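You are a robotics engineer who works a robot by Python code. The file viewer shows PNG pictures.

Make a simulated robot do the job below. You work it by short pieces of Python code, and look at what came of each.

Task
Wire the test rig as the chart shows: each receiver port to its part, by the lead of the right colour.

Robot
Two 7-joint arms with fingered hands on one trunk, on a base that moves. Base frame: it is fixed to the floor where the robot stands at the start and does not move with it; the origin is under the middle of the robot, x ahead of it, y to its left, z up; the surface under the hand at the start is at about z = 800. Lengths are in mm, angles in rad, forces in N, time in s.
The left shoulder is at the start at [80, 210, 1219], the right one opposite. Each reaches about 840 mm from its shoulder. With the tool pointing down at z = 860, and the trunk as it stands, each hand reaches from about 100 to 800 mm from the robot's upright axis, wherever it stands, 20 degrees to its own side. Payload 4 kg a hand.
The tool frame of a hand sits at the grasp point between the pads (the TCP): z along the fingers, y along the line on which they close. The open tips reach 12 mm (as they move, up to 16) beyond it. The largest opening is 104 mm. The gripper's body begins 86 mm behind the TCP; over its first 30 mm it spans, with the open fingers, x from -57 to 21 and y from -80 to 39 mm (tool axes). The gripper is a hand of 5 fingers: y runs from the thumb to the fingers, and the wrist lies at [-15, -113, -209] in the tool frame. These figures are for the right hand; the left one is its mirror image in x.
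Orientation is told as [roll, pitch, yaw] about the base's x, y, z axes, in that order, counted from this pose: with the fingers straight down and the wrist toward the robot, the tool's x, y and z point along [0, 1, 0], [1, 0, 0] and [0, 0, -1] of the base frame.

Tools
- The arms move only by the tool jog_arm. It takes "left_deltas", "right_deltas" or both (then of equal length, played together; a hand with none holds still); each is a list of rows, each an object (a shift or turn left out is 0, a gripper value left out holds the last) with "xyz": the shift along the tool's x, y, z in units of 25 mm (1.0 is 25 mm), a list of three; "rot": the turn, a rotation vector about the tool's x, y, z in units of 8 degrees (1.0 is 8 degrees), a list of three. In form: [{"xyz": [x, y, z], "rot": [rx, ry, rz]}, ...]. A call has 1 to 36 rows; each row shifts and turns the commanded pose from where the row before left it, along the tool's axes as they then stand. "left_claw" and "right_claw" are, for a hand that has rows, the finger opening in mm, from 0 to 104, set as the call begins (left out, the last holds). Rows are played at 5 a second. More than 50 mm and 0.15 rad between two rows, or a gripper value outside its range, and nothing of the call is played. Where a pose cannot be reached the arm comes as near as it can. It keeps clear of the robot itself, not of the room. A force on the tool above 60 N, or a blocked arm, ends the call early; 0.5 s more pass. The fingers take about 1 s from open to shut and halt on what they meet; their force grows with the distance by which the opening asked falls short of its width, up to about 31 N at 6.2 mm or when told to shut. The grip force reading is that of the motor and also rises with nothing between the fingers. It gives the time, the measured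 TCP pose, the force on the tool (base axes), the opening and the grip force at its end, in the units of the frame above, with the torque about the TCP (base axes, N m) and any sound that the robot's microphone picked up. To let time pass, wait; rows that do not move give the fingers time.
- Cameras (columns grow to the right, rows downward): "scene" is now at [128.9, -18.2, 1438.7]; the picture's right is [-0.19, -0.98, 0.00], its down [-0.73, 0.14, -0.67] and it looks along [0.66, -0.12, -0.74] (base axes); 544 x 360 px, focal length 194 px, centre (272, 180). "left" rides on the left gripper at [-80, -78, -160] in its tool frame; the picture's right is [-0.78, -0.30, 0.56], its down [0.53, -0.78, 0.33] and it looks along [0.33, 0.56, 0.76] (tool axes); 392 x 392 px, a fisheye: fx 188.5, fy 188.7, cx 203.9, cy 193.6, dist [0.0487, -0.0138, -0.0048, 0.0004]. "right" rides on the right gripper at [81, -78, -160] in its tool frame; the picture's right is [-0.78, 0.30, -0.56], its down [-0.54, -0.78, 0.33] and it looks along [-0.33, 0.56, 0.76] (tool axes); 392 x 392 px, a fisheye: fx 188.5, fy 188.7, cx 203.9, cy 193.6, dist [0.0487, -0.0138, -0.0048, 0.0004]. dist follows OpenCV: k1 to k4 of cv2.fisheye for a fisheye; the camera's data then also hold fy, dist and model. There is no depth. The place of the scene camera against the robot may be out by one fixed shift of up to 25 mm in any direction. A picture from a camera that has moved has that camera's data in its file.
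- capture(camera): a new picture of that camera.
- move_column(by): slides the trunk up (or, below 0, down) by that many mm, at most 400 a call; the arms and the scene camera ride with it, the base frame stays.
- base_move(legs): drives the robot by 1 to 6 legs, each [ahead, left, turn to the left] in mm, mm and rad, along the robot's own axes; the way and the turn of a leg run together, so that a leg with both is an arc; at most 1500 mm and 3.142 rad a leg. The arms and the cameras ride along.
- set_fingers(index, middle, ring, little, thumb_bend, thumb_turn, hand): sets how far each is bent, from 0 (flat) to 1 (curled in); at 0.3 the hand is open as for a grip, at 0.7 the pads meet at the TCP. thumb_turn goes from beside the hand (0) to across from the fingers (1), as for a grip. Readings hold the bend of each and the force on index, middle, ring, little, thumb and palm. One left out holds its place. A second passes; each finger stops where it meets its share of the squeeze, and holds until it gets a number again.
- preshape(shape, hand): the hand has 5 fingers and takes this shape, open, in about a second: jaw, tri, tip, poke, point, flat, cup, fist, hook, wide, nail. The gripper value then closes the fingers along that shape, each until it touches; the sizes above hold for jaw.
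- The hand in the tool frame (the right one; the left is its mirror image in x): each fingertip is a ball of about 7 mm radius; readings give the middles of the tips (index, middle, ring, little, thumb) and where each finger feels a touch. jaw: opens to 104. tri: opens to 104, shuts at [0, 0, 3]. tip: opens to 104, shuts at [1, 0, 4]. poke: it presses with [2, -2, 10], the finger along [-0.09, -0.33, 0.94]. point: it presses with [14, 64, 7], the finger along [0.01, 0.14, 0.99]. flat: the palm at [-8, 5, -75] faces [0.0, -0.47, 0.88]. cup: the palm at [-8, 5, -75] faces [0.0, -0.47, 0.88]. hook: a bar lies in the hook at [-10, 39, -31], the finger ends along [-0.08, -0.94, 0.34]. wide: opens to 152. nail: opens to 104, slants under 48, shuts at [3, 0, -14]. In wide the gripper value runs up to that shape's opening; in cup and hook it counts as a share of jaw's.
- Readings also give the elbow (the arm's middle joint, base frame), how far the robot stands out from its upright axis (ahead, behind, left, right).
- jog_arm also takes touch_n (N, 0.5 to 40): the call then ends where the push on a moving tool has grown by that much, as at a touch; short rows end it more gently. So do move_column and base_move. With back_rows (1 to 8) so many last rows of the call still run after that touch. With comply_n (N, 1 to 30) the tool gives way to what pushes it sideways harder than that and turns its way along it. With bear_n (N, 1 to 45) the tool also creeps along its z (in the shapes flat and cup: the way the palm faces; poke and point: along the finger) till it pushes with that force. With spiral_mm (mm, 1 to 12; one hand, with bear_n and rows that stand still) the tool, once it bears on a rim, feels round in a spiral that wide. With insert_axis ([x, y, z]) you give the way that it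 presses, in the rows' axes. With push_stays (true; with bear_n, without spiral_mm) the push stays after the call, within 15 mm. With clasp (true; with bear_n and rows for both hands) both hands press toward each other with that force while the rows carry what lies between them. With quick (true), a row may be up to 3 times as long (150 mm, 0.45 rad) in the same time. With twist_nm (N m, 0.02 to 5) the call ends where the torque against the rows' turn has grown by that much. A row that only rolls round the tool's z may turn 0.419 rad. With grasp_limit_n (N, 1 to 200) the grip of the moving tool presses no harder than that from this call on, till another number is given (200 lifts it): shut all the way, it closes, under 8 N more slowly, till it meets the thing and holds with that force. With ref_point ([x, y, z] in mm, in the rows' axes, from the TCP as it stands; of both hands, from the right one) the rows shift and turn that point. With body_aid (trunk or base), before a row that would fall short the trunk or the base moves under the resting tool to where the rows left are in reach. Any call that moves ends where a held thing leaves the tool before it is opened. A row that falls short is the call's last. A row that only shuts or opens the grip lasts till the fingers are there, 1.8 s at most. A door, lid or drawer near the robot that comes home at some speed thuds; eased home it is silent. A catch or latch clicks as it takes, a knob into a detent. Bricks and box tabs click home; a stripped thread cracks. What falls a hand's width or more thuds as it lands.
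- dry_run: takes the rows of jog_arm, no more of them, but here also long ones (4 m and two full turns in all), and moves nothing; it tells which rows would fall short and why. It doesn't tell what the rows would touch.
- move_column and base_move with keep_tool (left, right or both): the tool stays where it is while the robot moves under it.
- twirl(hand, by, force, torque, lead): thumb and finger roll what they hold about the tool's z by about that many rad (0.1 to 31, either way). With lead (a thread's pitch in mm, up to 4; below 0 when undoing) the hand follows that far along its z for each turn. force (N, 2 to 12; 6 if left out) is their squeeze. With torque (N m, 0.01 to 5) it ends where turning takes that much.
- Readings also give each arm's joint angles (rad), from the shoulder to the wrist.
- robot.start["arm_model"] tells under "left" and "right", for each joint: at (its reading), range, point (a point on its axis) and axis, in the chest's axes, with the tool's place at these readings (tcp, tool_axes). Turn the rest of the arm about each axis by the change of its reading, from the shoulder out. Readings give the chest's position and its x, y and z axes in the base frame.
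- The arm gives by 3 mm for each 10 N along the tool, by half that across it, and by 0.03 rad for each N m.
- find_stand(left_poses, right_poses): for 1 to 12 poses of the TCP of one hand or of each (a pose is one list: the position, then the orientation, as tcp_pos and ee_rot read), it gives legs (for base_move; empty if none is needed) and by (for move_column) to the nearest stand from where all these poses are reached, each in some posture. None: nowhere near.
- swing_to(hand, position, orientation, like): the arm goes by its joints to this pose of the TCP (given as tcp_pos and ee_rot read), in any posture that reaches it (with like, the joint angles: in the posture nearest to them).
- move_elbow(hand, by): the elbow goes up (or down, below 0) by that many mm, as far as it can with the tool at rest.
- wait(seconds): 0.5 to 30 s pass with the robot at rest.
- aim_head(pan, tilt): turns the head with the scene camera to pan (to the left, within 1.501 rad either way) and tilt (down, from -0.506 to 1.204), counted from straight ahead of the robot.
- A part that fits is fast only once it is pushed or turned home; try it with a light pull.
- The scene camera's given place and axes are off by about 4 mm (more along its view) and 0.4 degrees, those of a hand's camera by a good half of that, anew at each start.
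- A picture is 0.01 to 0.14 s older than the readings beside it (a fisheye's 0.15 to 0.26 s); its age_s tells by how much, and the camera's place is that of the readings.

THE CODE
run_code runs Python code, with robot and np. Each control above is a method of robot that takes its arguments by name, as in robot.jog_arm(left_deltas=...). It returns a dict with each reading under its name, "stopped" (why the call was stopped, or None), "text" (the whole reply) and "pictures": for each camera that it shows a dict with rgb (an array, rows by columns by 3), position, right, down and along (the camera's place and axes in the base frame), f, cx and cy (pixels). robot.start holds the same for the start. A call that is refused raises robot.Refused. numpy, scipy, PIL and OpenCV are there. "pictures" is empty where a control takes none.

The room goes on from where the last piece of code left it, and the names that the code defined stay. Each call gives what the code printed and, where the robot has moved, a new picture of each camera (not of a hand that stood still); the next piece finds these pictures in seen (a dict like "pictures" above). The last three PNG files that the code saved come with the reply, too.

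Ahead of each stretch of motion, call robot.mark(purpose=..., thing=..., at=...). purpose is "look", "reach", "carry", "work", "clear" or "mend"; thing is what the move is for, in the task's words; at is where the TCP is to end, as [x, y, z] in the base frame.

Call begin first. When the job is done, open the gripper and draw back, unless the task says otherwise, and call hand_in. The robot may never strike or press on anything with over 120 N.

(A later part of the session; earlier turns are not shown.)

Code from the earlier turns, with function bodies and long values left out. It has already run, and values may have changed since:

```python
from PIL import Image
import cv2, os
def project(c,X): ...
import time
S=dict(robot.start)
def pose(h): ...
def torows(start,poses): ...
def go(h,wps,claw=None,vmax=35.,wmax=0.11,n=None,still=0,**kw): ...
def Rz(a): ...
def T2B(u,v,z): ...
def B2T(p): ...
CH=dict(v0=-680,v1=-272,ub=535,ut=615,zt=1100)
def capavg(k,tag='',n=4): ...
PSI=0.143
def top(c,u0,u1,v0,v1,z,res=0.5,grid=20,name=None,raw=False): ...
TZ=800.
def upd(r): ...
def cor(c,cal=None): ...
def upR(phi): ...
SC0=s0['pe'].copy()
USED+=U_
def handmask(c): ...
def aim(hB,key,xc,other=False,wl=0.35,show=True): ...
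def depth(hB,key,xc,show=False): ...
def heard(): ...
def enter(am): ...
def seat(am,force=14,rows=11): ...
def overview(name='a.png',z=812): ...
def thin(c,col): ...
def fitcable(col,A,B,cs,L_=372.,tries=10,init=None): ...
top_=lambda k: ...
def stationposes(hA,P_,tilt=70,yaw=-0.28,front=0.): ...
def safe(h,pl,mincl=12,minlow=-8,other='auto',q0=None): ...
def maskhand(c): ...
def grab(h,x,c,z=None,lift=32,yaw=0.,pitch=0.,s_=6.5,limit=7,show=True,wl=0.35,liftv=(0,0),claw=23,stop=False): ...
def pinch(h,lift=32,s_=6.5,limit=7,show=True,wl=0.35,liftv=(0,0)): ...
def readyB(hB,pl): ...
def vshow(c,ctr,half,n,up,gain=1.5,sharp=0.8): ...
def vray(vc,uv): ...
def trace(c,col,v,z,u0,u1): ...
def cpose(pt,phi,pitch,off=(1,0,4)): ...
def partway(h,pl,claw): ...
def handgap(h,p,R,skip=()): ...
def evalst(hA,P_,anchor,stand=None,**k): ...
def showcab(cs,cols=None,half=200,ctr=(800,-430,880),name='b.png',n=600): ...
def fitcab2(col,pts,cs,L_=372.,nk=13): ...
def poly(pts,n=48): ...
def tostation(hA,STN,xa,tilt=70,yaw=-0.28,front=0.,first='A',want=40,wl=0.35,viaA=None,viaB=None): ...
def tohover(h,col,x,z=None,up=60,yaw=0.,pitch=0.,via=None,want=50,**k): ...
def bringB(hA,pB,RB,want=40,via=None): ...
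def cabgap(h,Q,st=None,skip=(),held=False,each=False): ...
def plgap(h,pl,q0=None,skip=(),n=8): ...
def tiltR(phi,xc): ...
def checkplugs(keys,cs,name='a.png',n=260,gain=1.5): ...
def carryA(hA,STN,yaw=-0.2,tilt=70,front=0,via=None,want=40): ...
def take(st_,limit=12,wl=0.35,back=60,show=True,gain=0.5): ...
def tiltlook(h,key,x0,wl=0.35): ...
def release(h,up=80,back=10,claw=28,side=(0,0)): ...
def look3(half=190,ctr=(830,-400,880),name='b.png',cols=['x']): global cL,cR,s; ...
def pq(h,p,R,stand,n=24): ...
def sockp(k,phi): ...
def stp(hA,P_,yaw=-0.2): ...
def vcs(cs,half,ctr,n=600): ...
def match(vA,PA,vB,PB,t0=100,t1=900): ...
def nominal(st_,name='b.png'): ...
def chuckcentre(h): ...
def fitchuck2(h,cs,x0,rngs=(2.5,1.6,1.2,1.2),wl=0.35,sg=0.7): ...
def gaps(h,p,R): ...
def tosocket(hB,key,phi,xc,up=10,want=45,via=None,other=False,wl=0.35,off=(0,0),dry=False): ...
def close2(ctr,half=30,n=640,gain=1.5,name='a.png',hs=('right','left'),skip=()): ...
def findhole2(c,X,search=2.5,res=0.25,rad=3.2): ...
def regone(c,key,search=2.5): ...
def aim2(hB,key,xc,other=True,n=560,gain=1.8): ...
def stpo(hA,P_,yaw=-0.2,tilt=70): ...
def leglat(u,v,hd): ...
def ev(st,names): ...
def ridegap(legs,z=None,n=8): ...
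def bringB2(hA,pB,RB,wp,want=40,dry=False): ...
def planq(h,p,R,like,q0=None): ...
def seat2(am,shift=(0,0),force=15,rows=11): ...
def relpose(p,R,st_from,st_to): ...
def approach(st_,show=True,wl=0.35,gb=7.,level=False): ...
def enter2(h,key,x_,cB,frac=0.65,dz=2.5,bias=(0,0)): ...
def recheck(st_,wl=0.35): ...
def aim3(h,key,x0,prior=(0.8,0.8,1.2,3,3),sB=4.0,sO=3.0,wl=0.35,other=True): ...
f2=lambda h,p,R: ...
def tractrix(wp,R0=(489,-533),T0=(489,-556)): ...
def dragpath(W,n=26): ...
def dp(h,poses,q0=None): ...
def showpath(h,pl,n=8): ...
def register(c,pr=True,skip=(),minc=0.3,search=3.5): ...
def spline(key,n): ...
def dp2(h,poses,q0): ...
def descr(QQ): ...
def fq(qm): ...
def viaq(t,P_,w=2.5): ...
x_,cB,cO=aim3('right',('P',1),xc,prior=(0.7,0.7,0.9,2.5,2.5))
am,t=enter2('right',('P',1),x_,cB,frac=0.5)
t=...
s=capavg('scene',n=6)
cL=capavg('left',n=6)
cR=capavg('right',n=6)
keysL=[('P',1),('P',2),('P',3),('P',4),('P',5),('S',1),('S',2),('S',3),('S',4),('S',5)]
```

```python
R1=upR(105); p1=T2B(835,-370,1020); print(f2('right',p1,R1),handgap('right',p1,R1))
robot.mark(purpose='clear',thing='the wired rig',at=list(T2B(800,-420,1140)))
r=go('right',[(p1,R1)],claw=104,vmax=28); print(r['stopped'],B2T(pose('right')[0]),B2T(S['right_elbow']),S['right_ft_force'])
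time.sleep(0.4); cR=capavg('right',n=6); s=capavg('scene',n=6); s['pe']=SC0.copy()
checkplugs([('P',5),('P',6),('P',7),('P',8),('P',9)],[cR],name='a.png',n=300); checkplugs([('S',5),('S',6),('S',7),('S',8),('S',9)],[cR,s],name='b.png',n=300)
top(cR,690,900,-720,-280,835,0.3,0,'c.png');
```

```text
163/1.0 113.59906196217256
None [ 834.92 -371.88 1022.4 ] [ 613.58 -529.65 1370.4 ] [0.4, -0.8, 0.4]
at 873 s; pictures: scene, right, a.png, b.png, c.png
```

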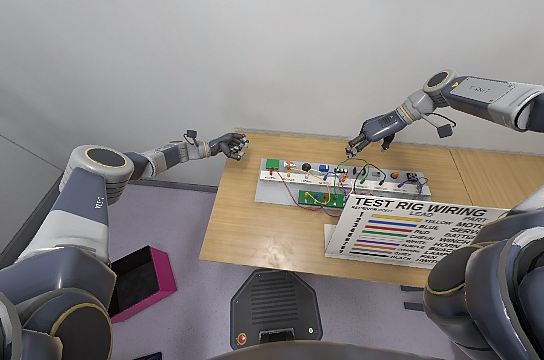

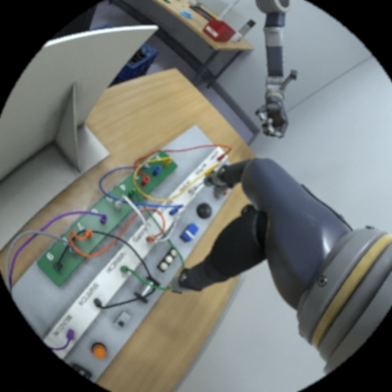

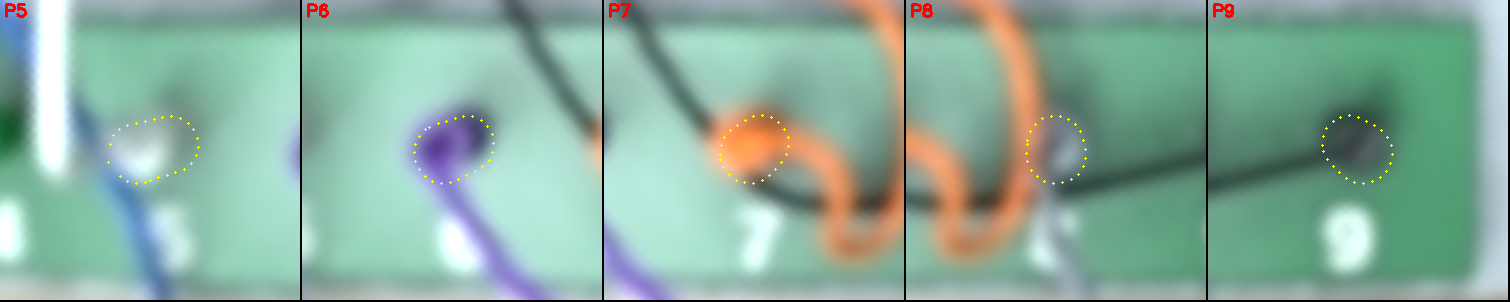

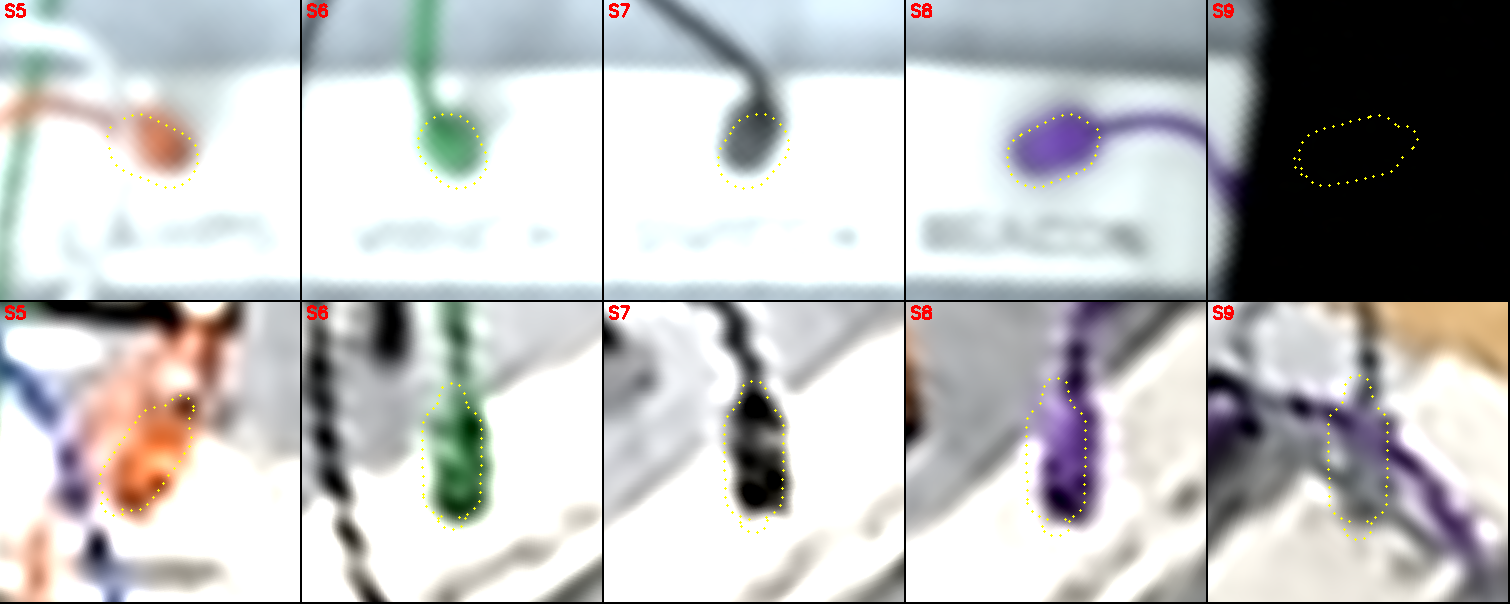

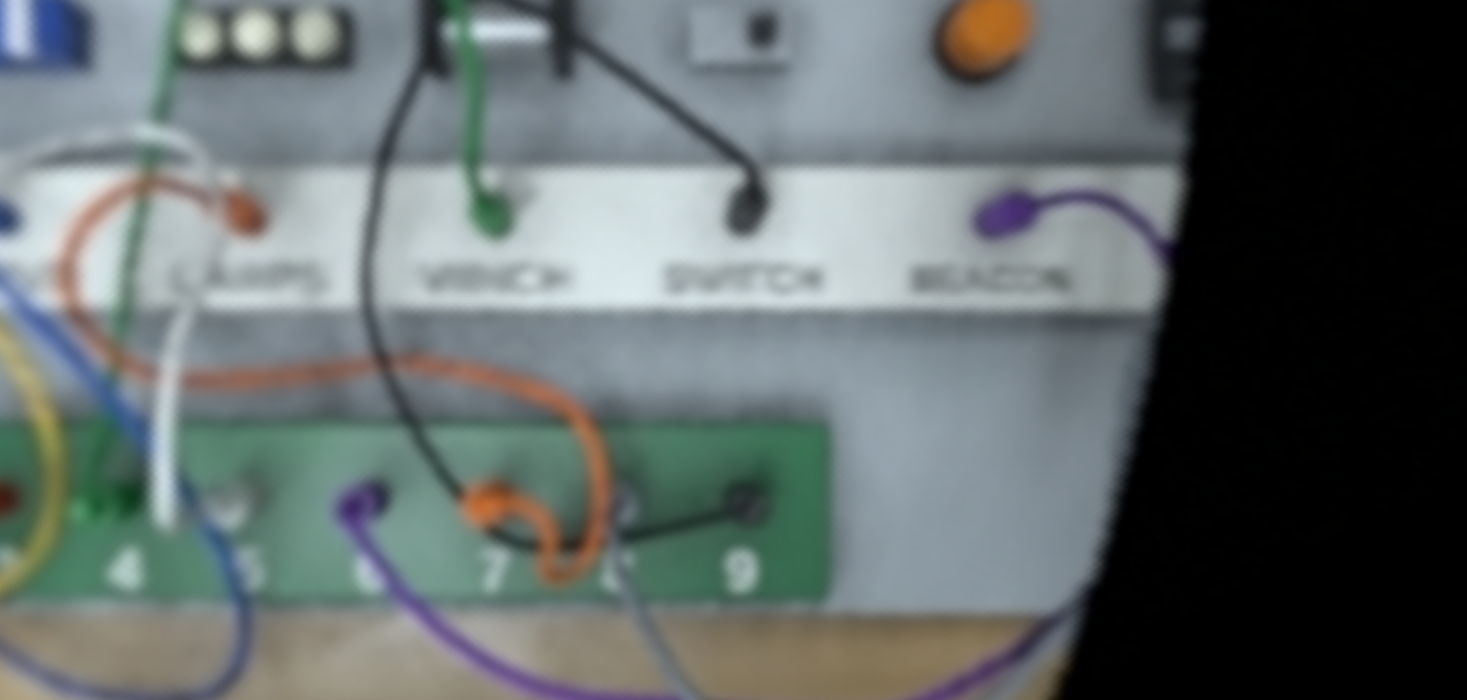

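```python
pL,RL=pose('left'); pR,RR_=pose('right')
tL=(T2B(700,170,1070),RL); tR=(T2B(830,-400,1130),RR_)
print(f2('left',*tL),f2('right',*tR))
n=9; rl=torows((pL,RL),[(pL+(tL[0]-pL)*k/n,RL) for k in range(1,n+1)]); rr=torows((pR,RR_),[(pR+(tR[0]-pR)*k/n,RR_) for k in range(1,n+1)])
t_=robot.dry_run(left_deltas=rl,right_deltas=rr)['text']; print(t_[:300])
if t_.startswith('every'):
    robot.mark(purpose='clear',thing='the wired rig',at=list(tR[0]))
    r=upd(robot.jog_arm(left_deltas=rl,right_deltas=rr,left_claw=104,right_claw=104)); print(r['stopped'],heard(),B2T(pose('left')[0]),B2T(pose('right')[0]),B2T(S['right_elbow']),S['left_grip_width'],S['right_grip_width'],S['left_ft_force'],S['right_ft_force'])
    time.sleep(0.3); s=capavg('scene',n=8); s['pe']=SC0.copy(); top(s,460,1000,-760,170,825,0.55,0,'a.png')
    # chart, rectified
    a_,b_=np.meshgrid(np.linspace(1,0,600),np.linspace(0,1,820),indexing='ij')
    Wc=np.stack([CH['ub']+(CH['ut']-CH['ub'])*a_,CH['v1']+(CH['v0']-CH['v1'])*b_,TZ+(CH['zt']-TZ)*a_],-1)@Rz(PSI).T
    uv=project(cor(s),Wc).astype(np.float32); Image.fromarray(cv2.remap(s['rgb'],uv[...,0],uv[...,1],cv2.INTER_CUBIC)).save('b.png')
```

```text
218/1.2 168/1.0
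every row is in reach
left fingertips at the last pose, as now bent (base frame): [[688.0, 280.0, 1077.0], [667.0, 316.0, 1079.0], [665.0, 329.0, 1065.0], [664.0, 340.0, 1057.0], [649.0, 283.0, 1077.0]]
right fingertips at the last pose, as now bent (base frame): [[847.0, -225.0, 1127.0], [863.0, -2
None [] [ 698.97  170.02 1071.  ] [ 829.4  -396.24 1130.7 ] [ 577.46 -556.68 1386.2 ] 103.5 96.4 [0.1, -0.3, 0.8] [-0.4, -0.7, 0.3]
at 879 s; pictures: scene, right, left, a.png, b.png
```

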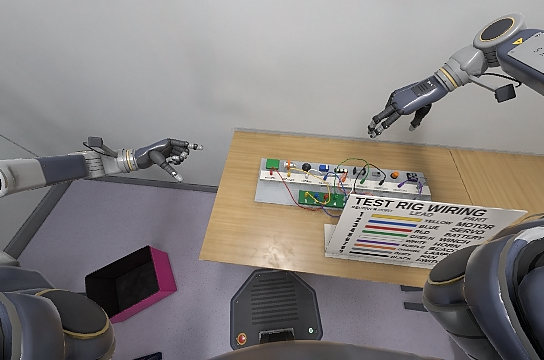

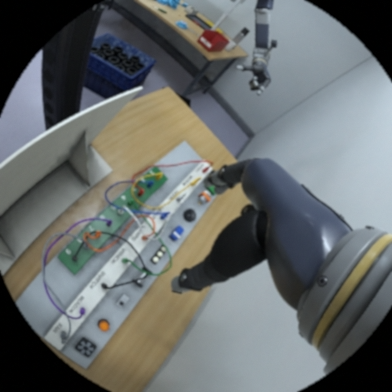

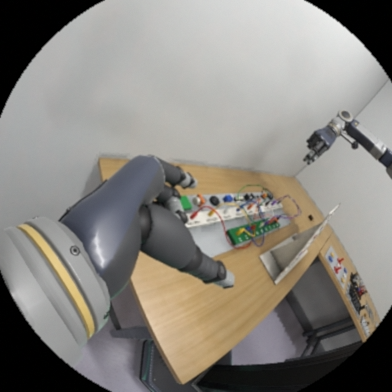

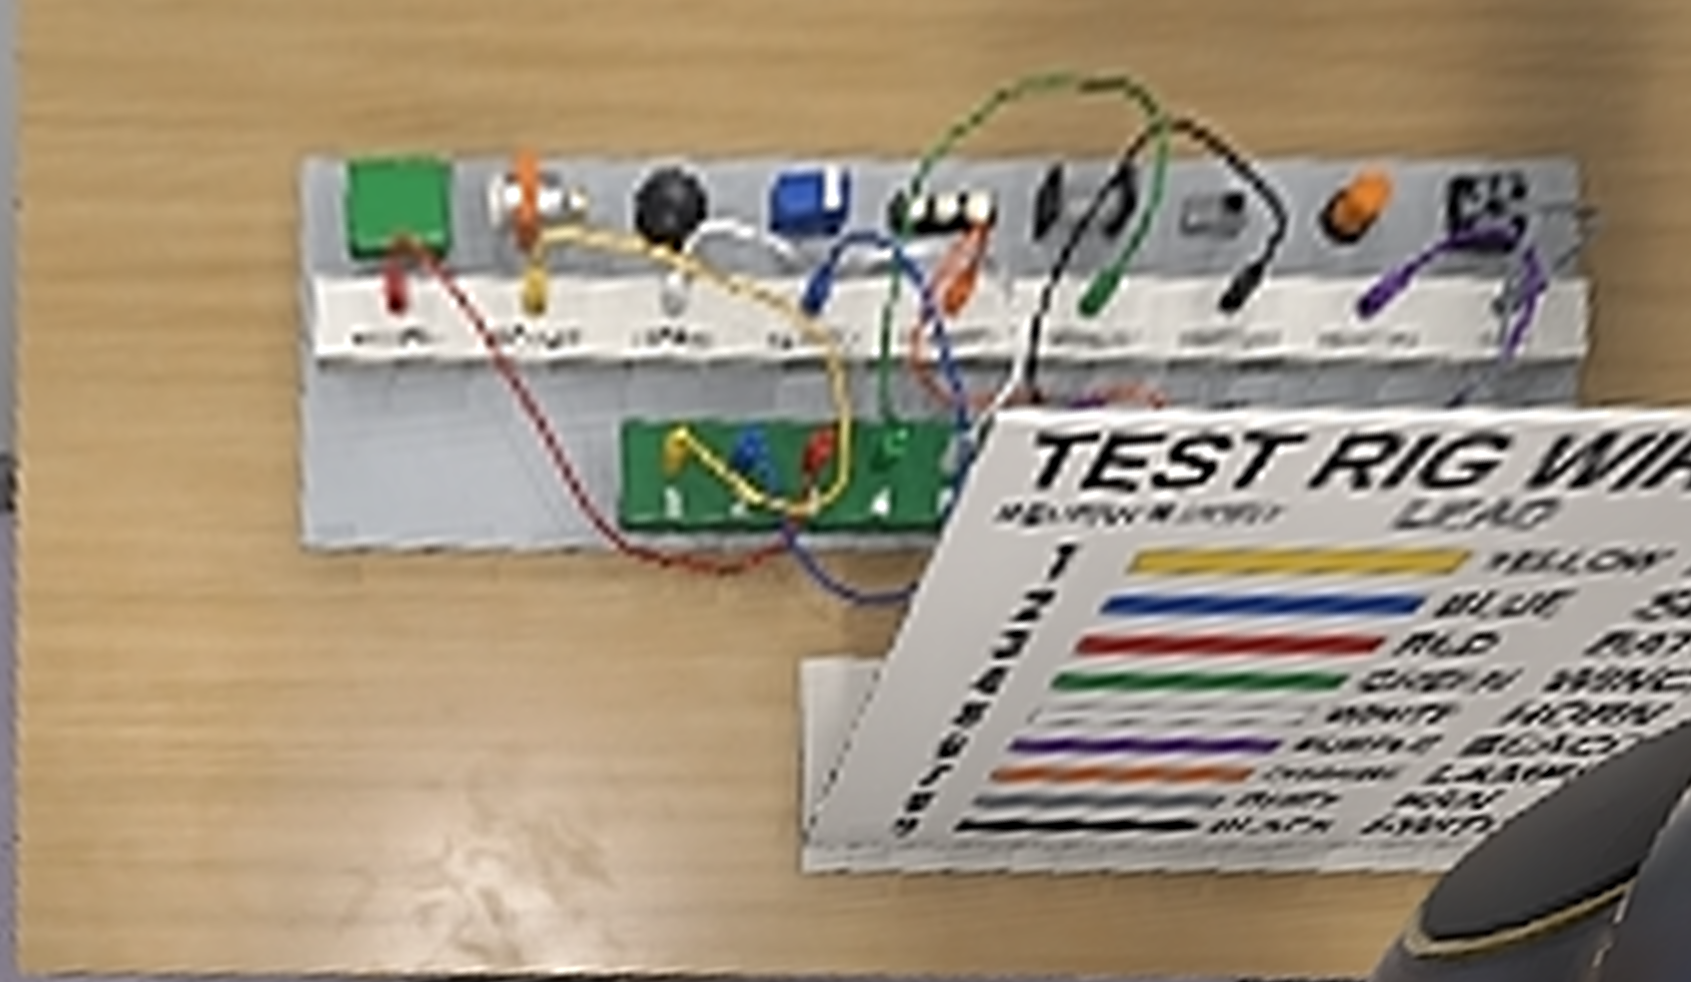

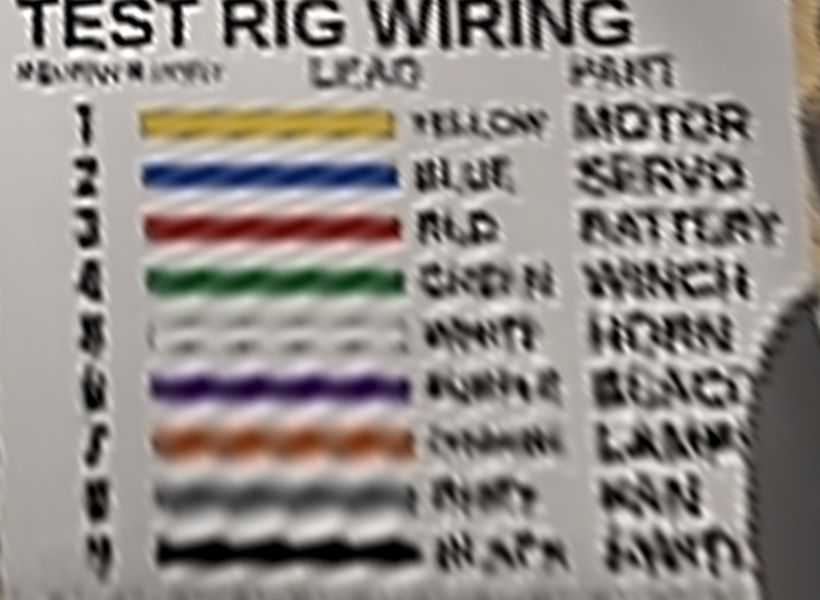

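Request:
hand_in()

```text
Handed in.
```

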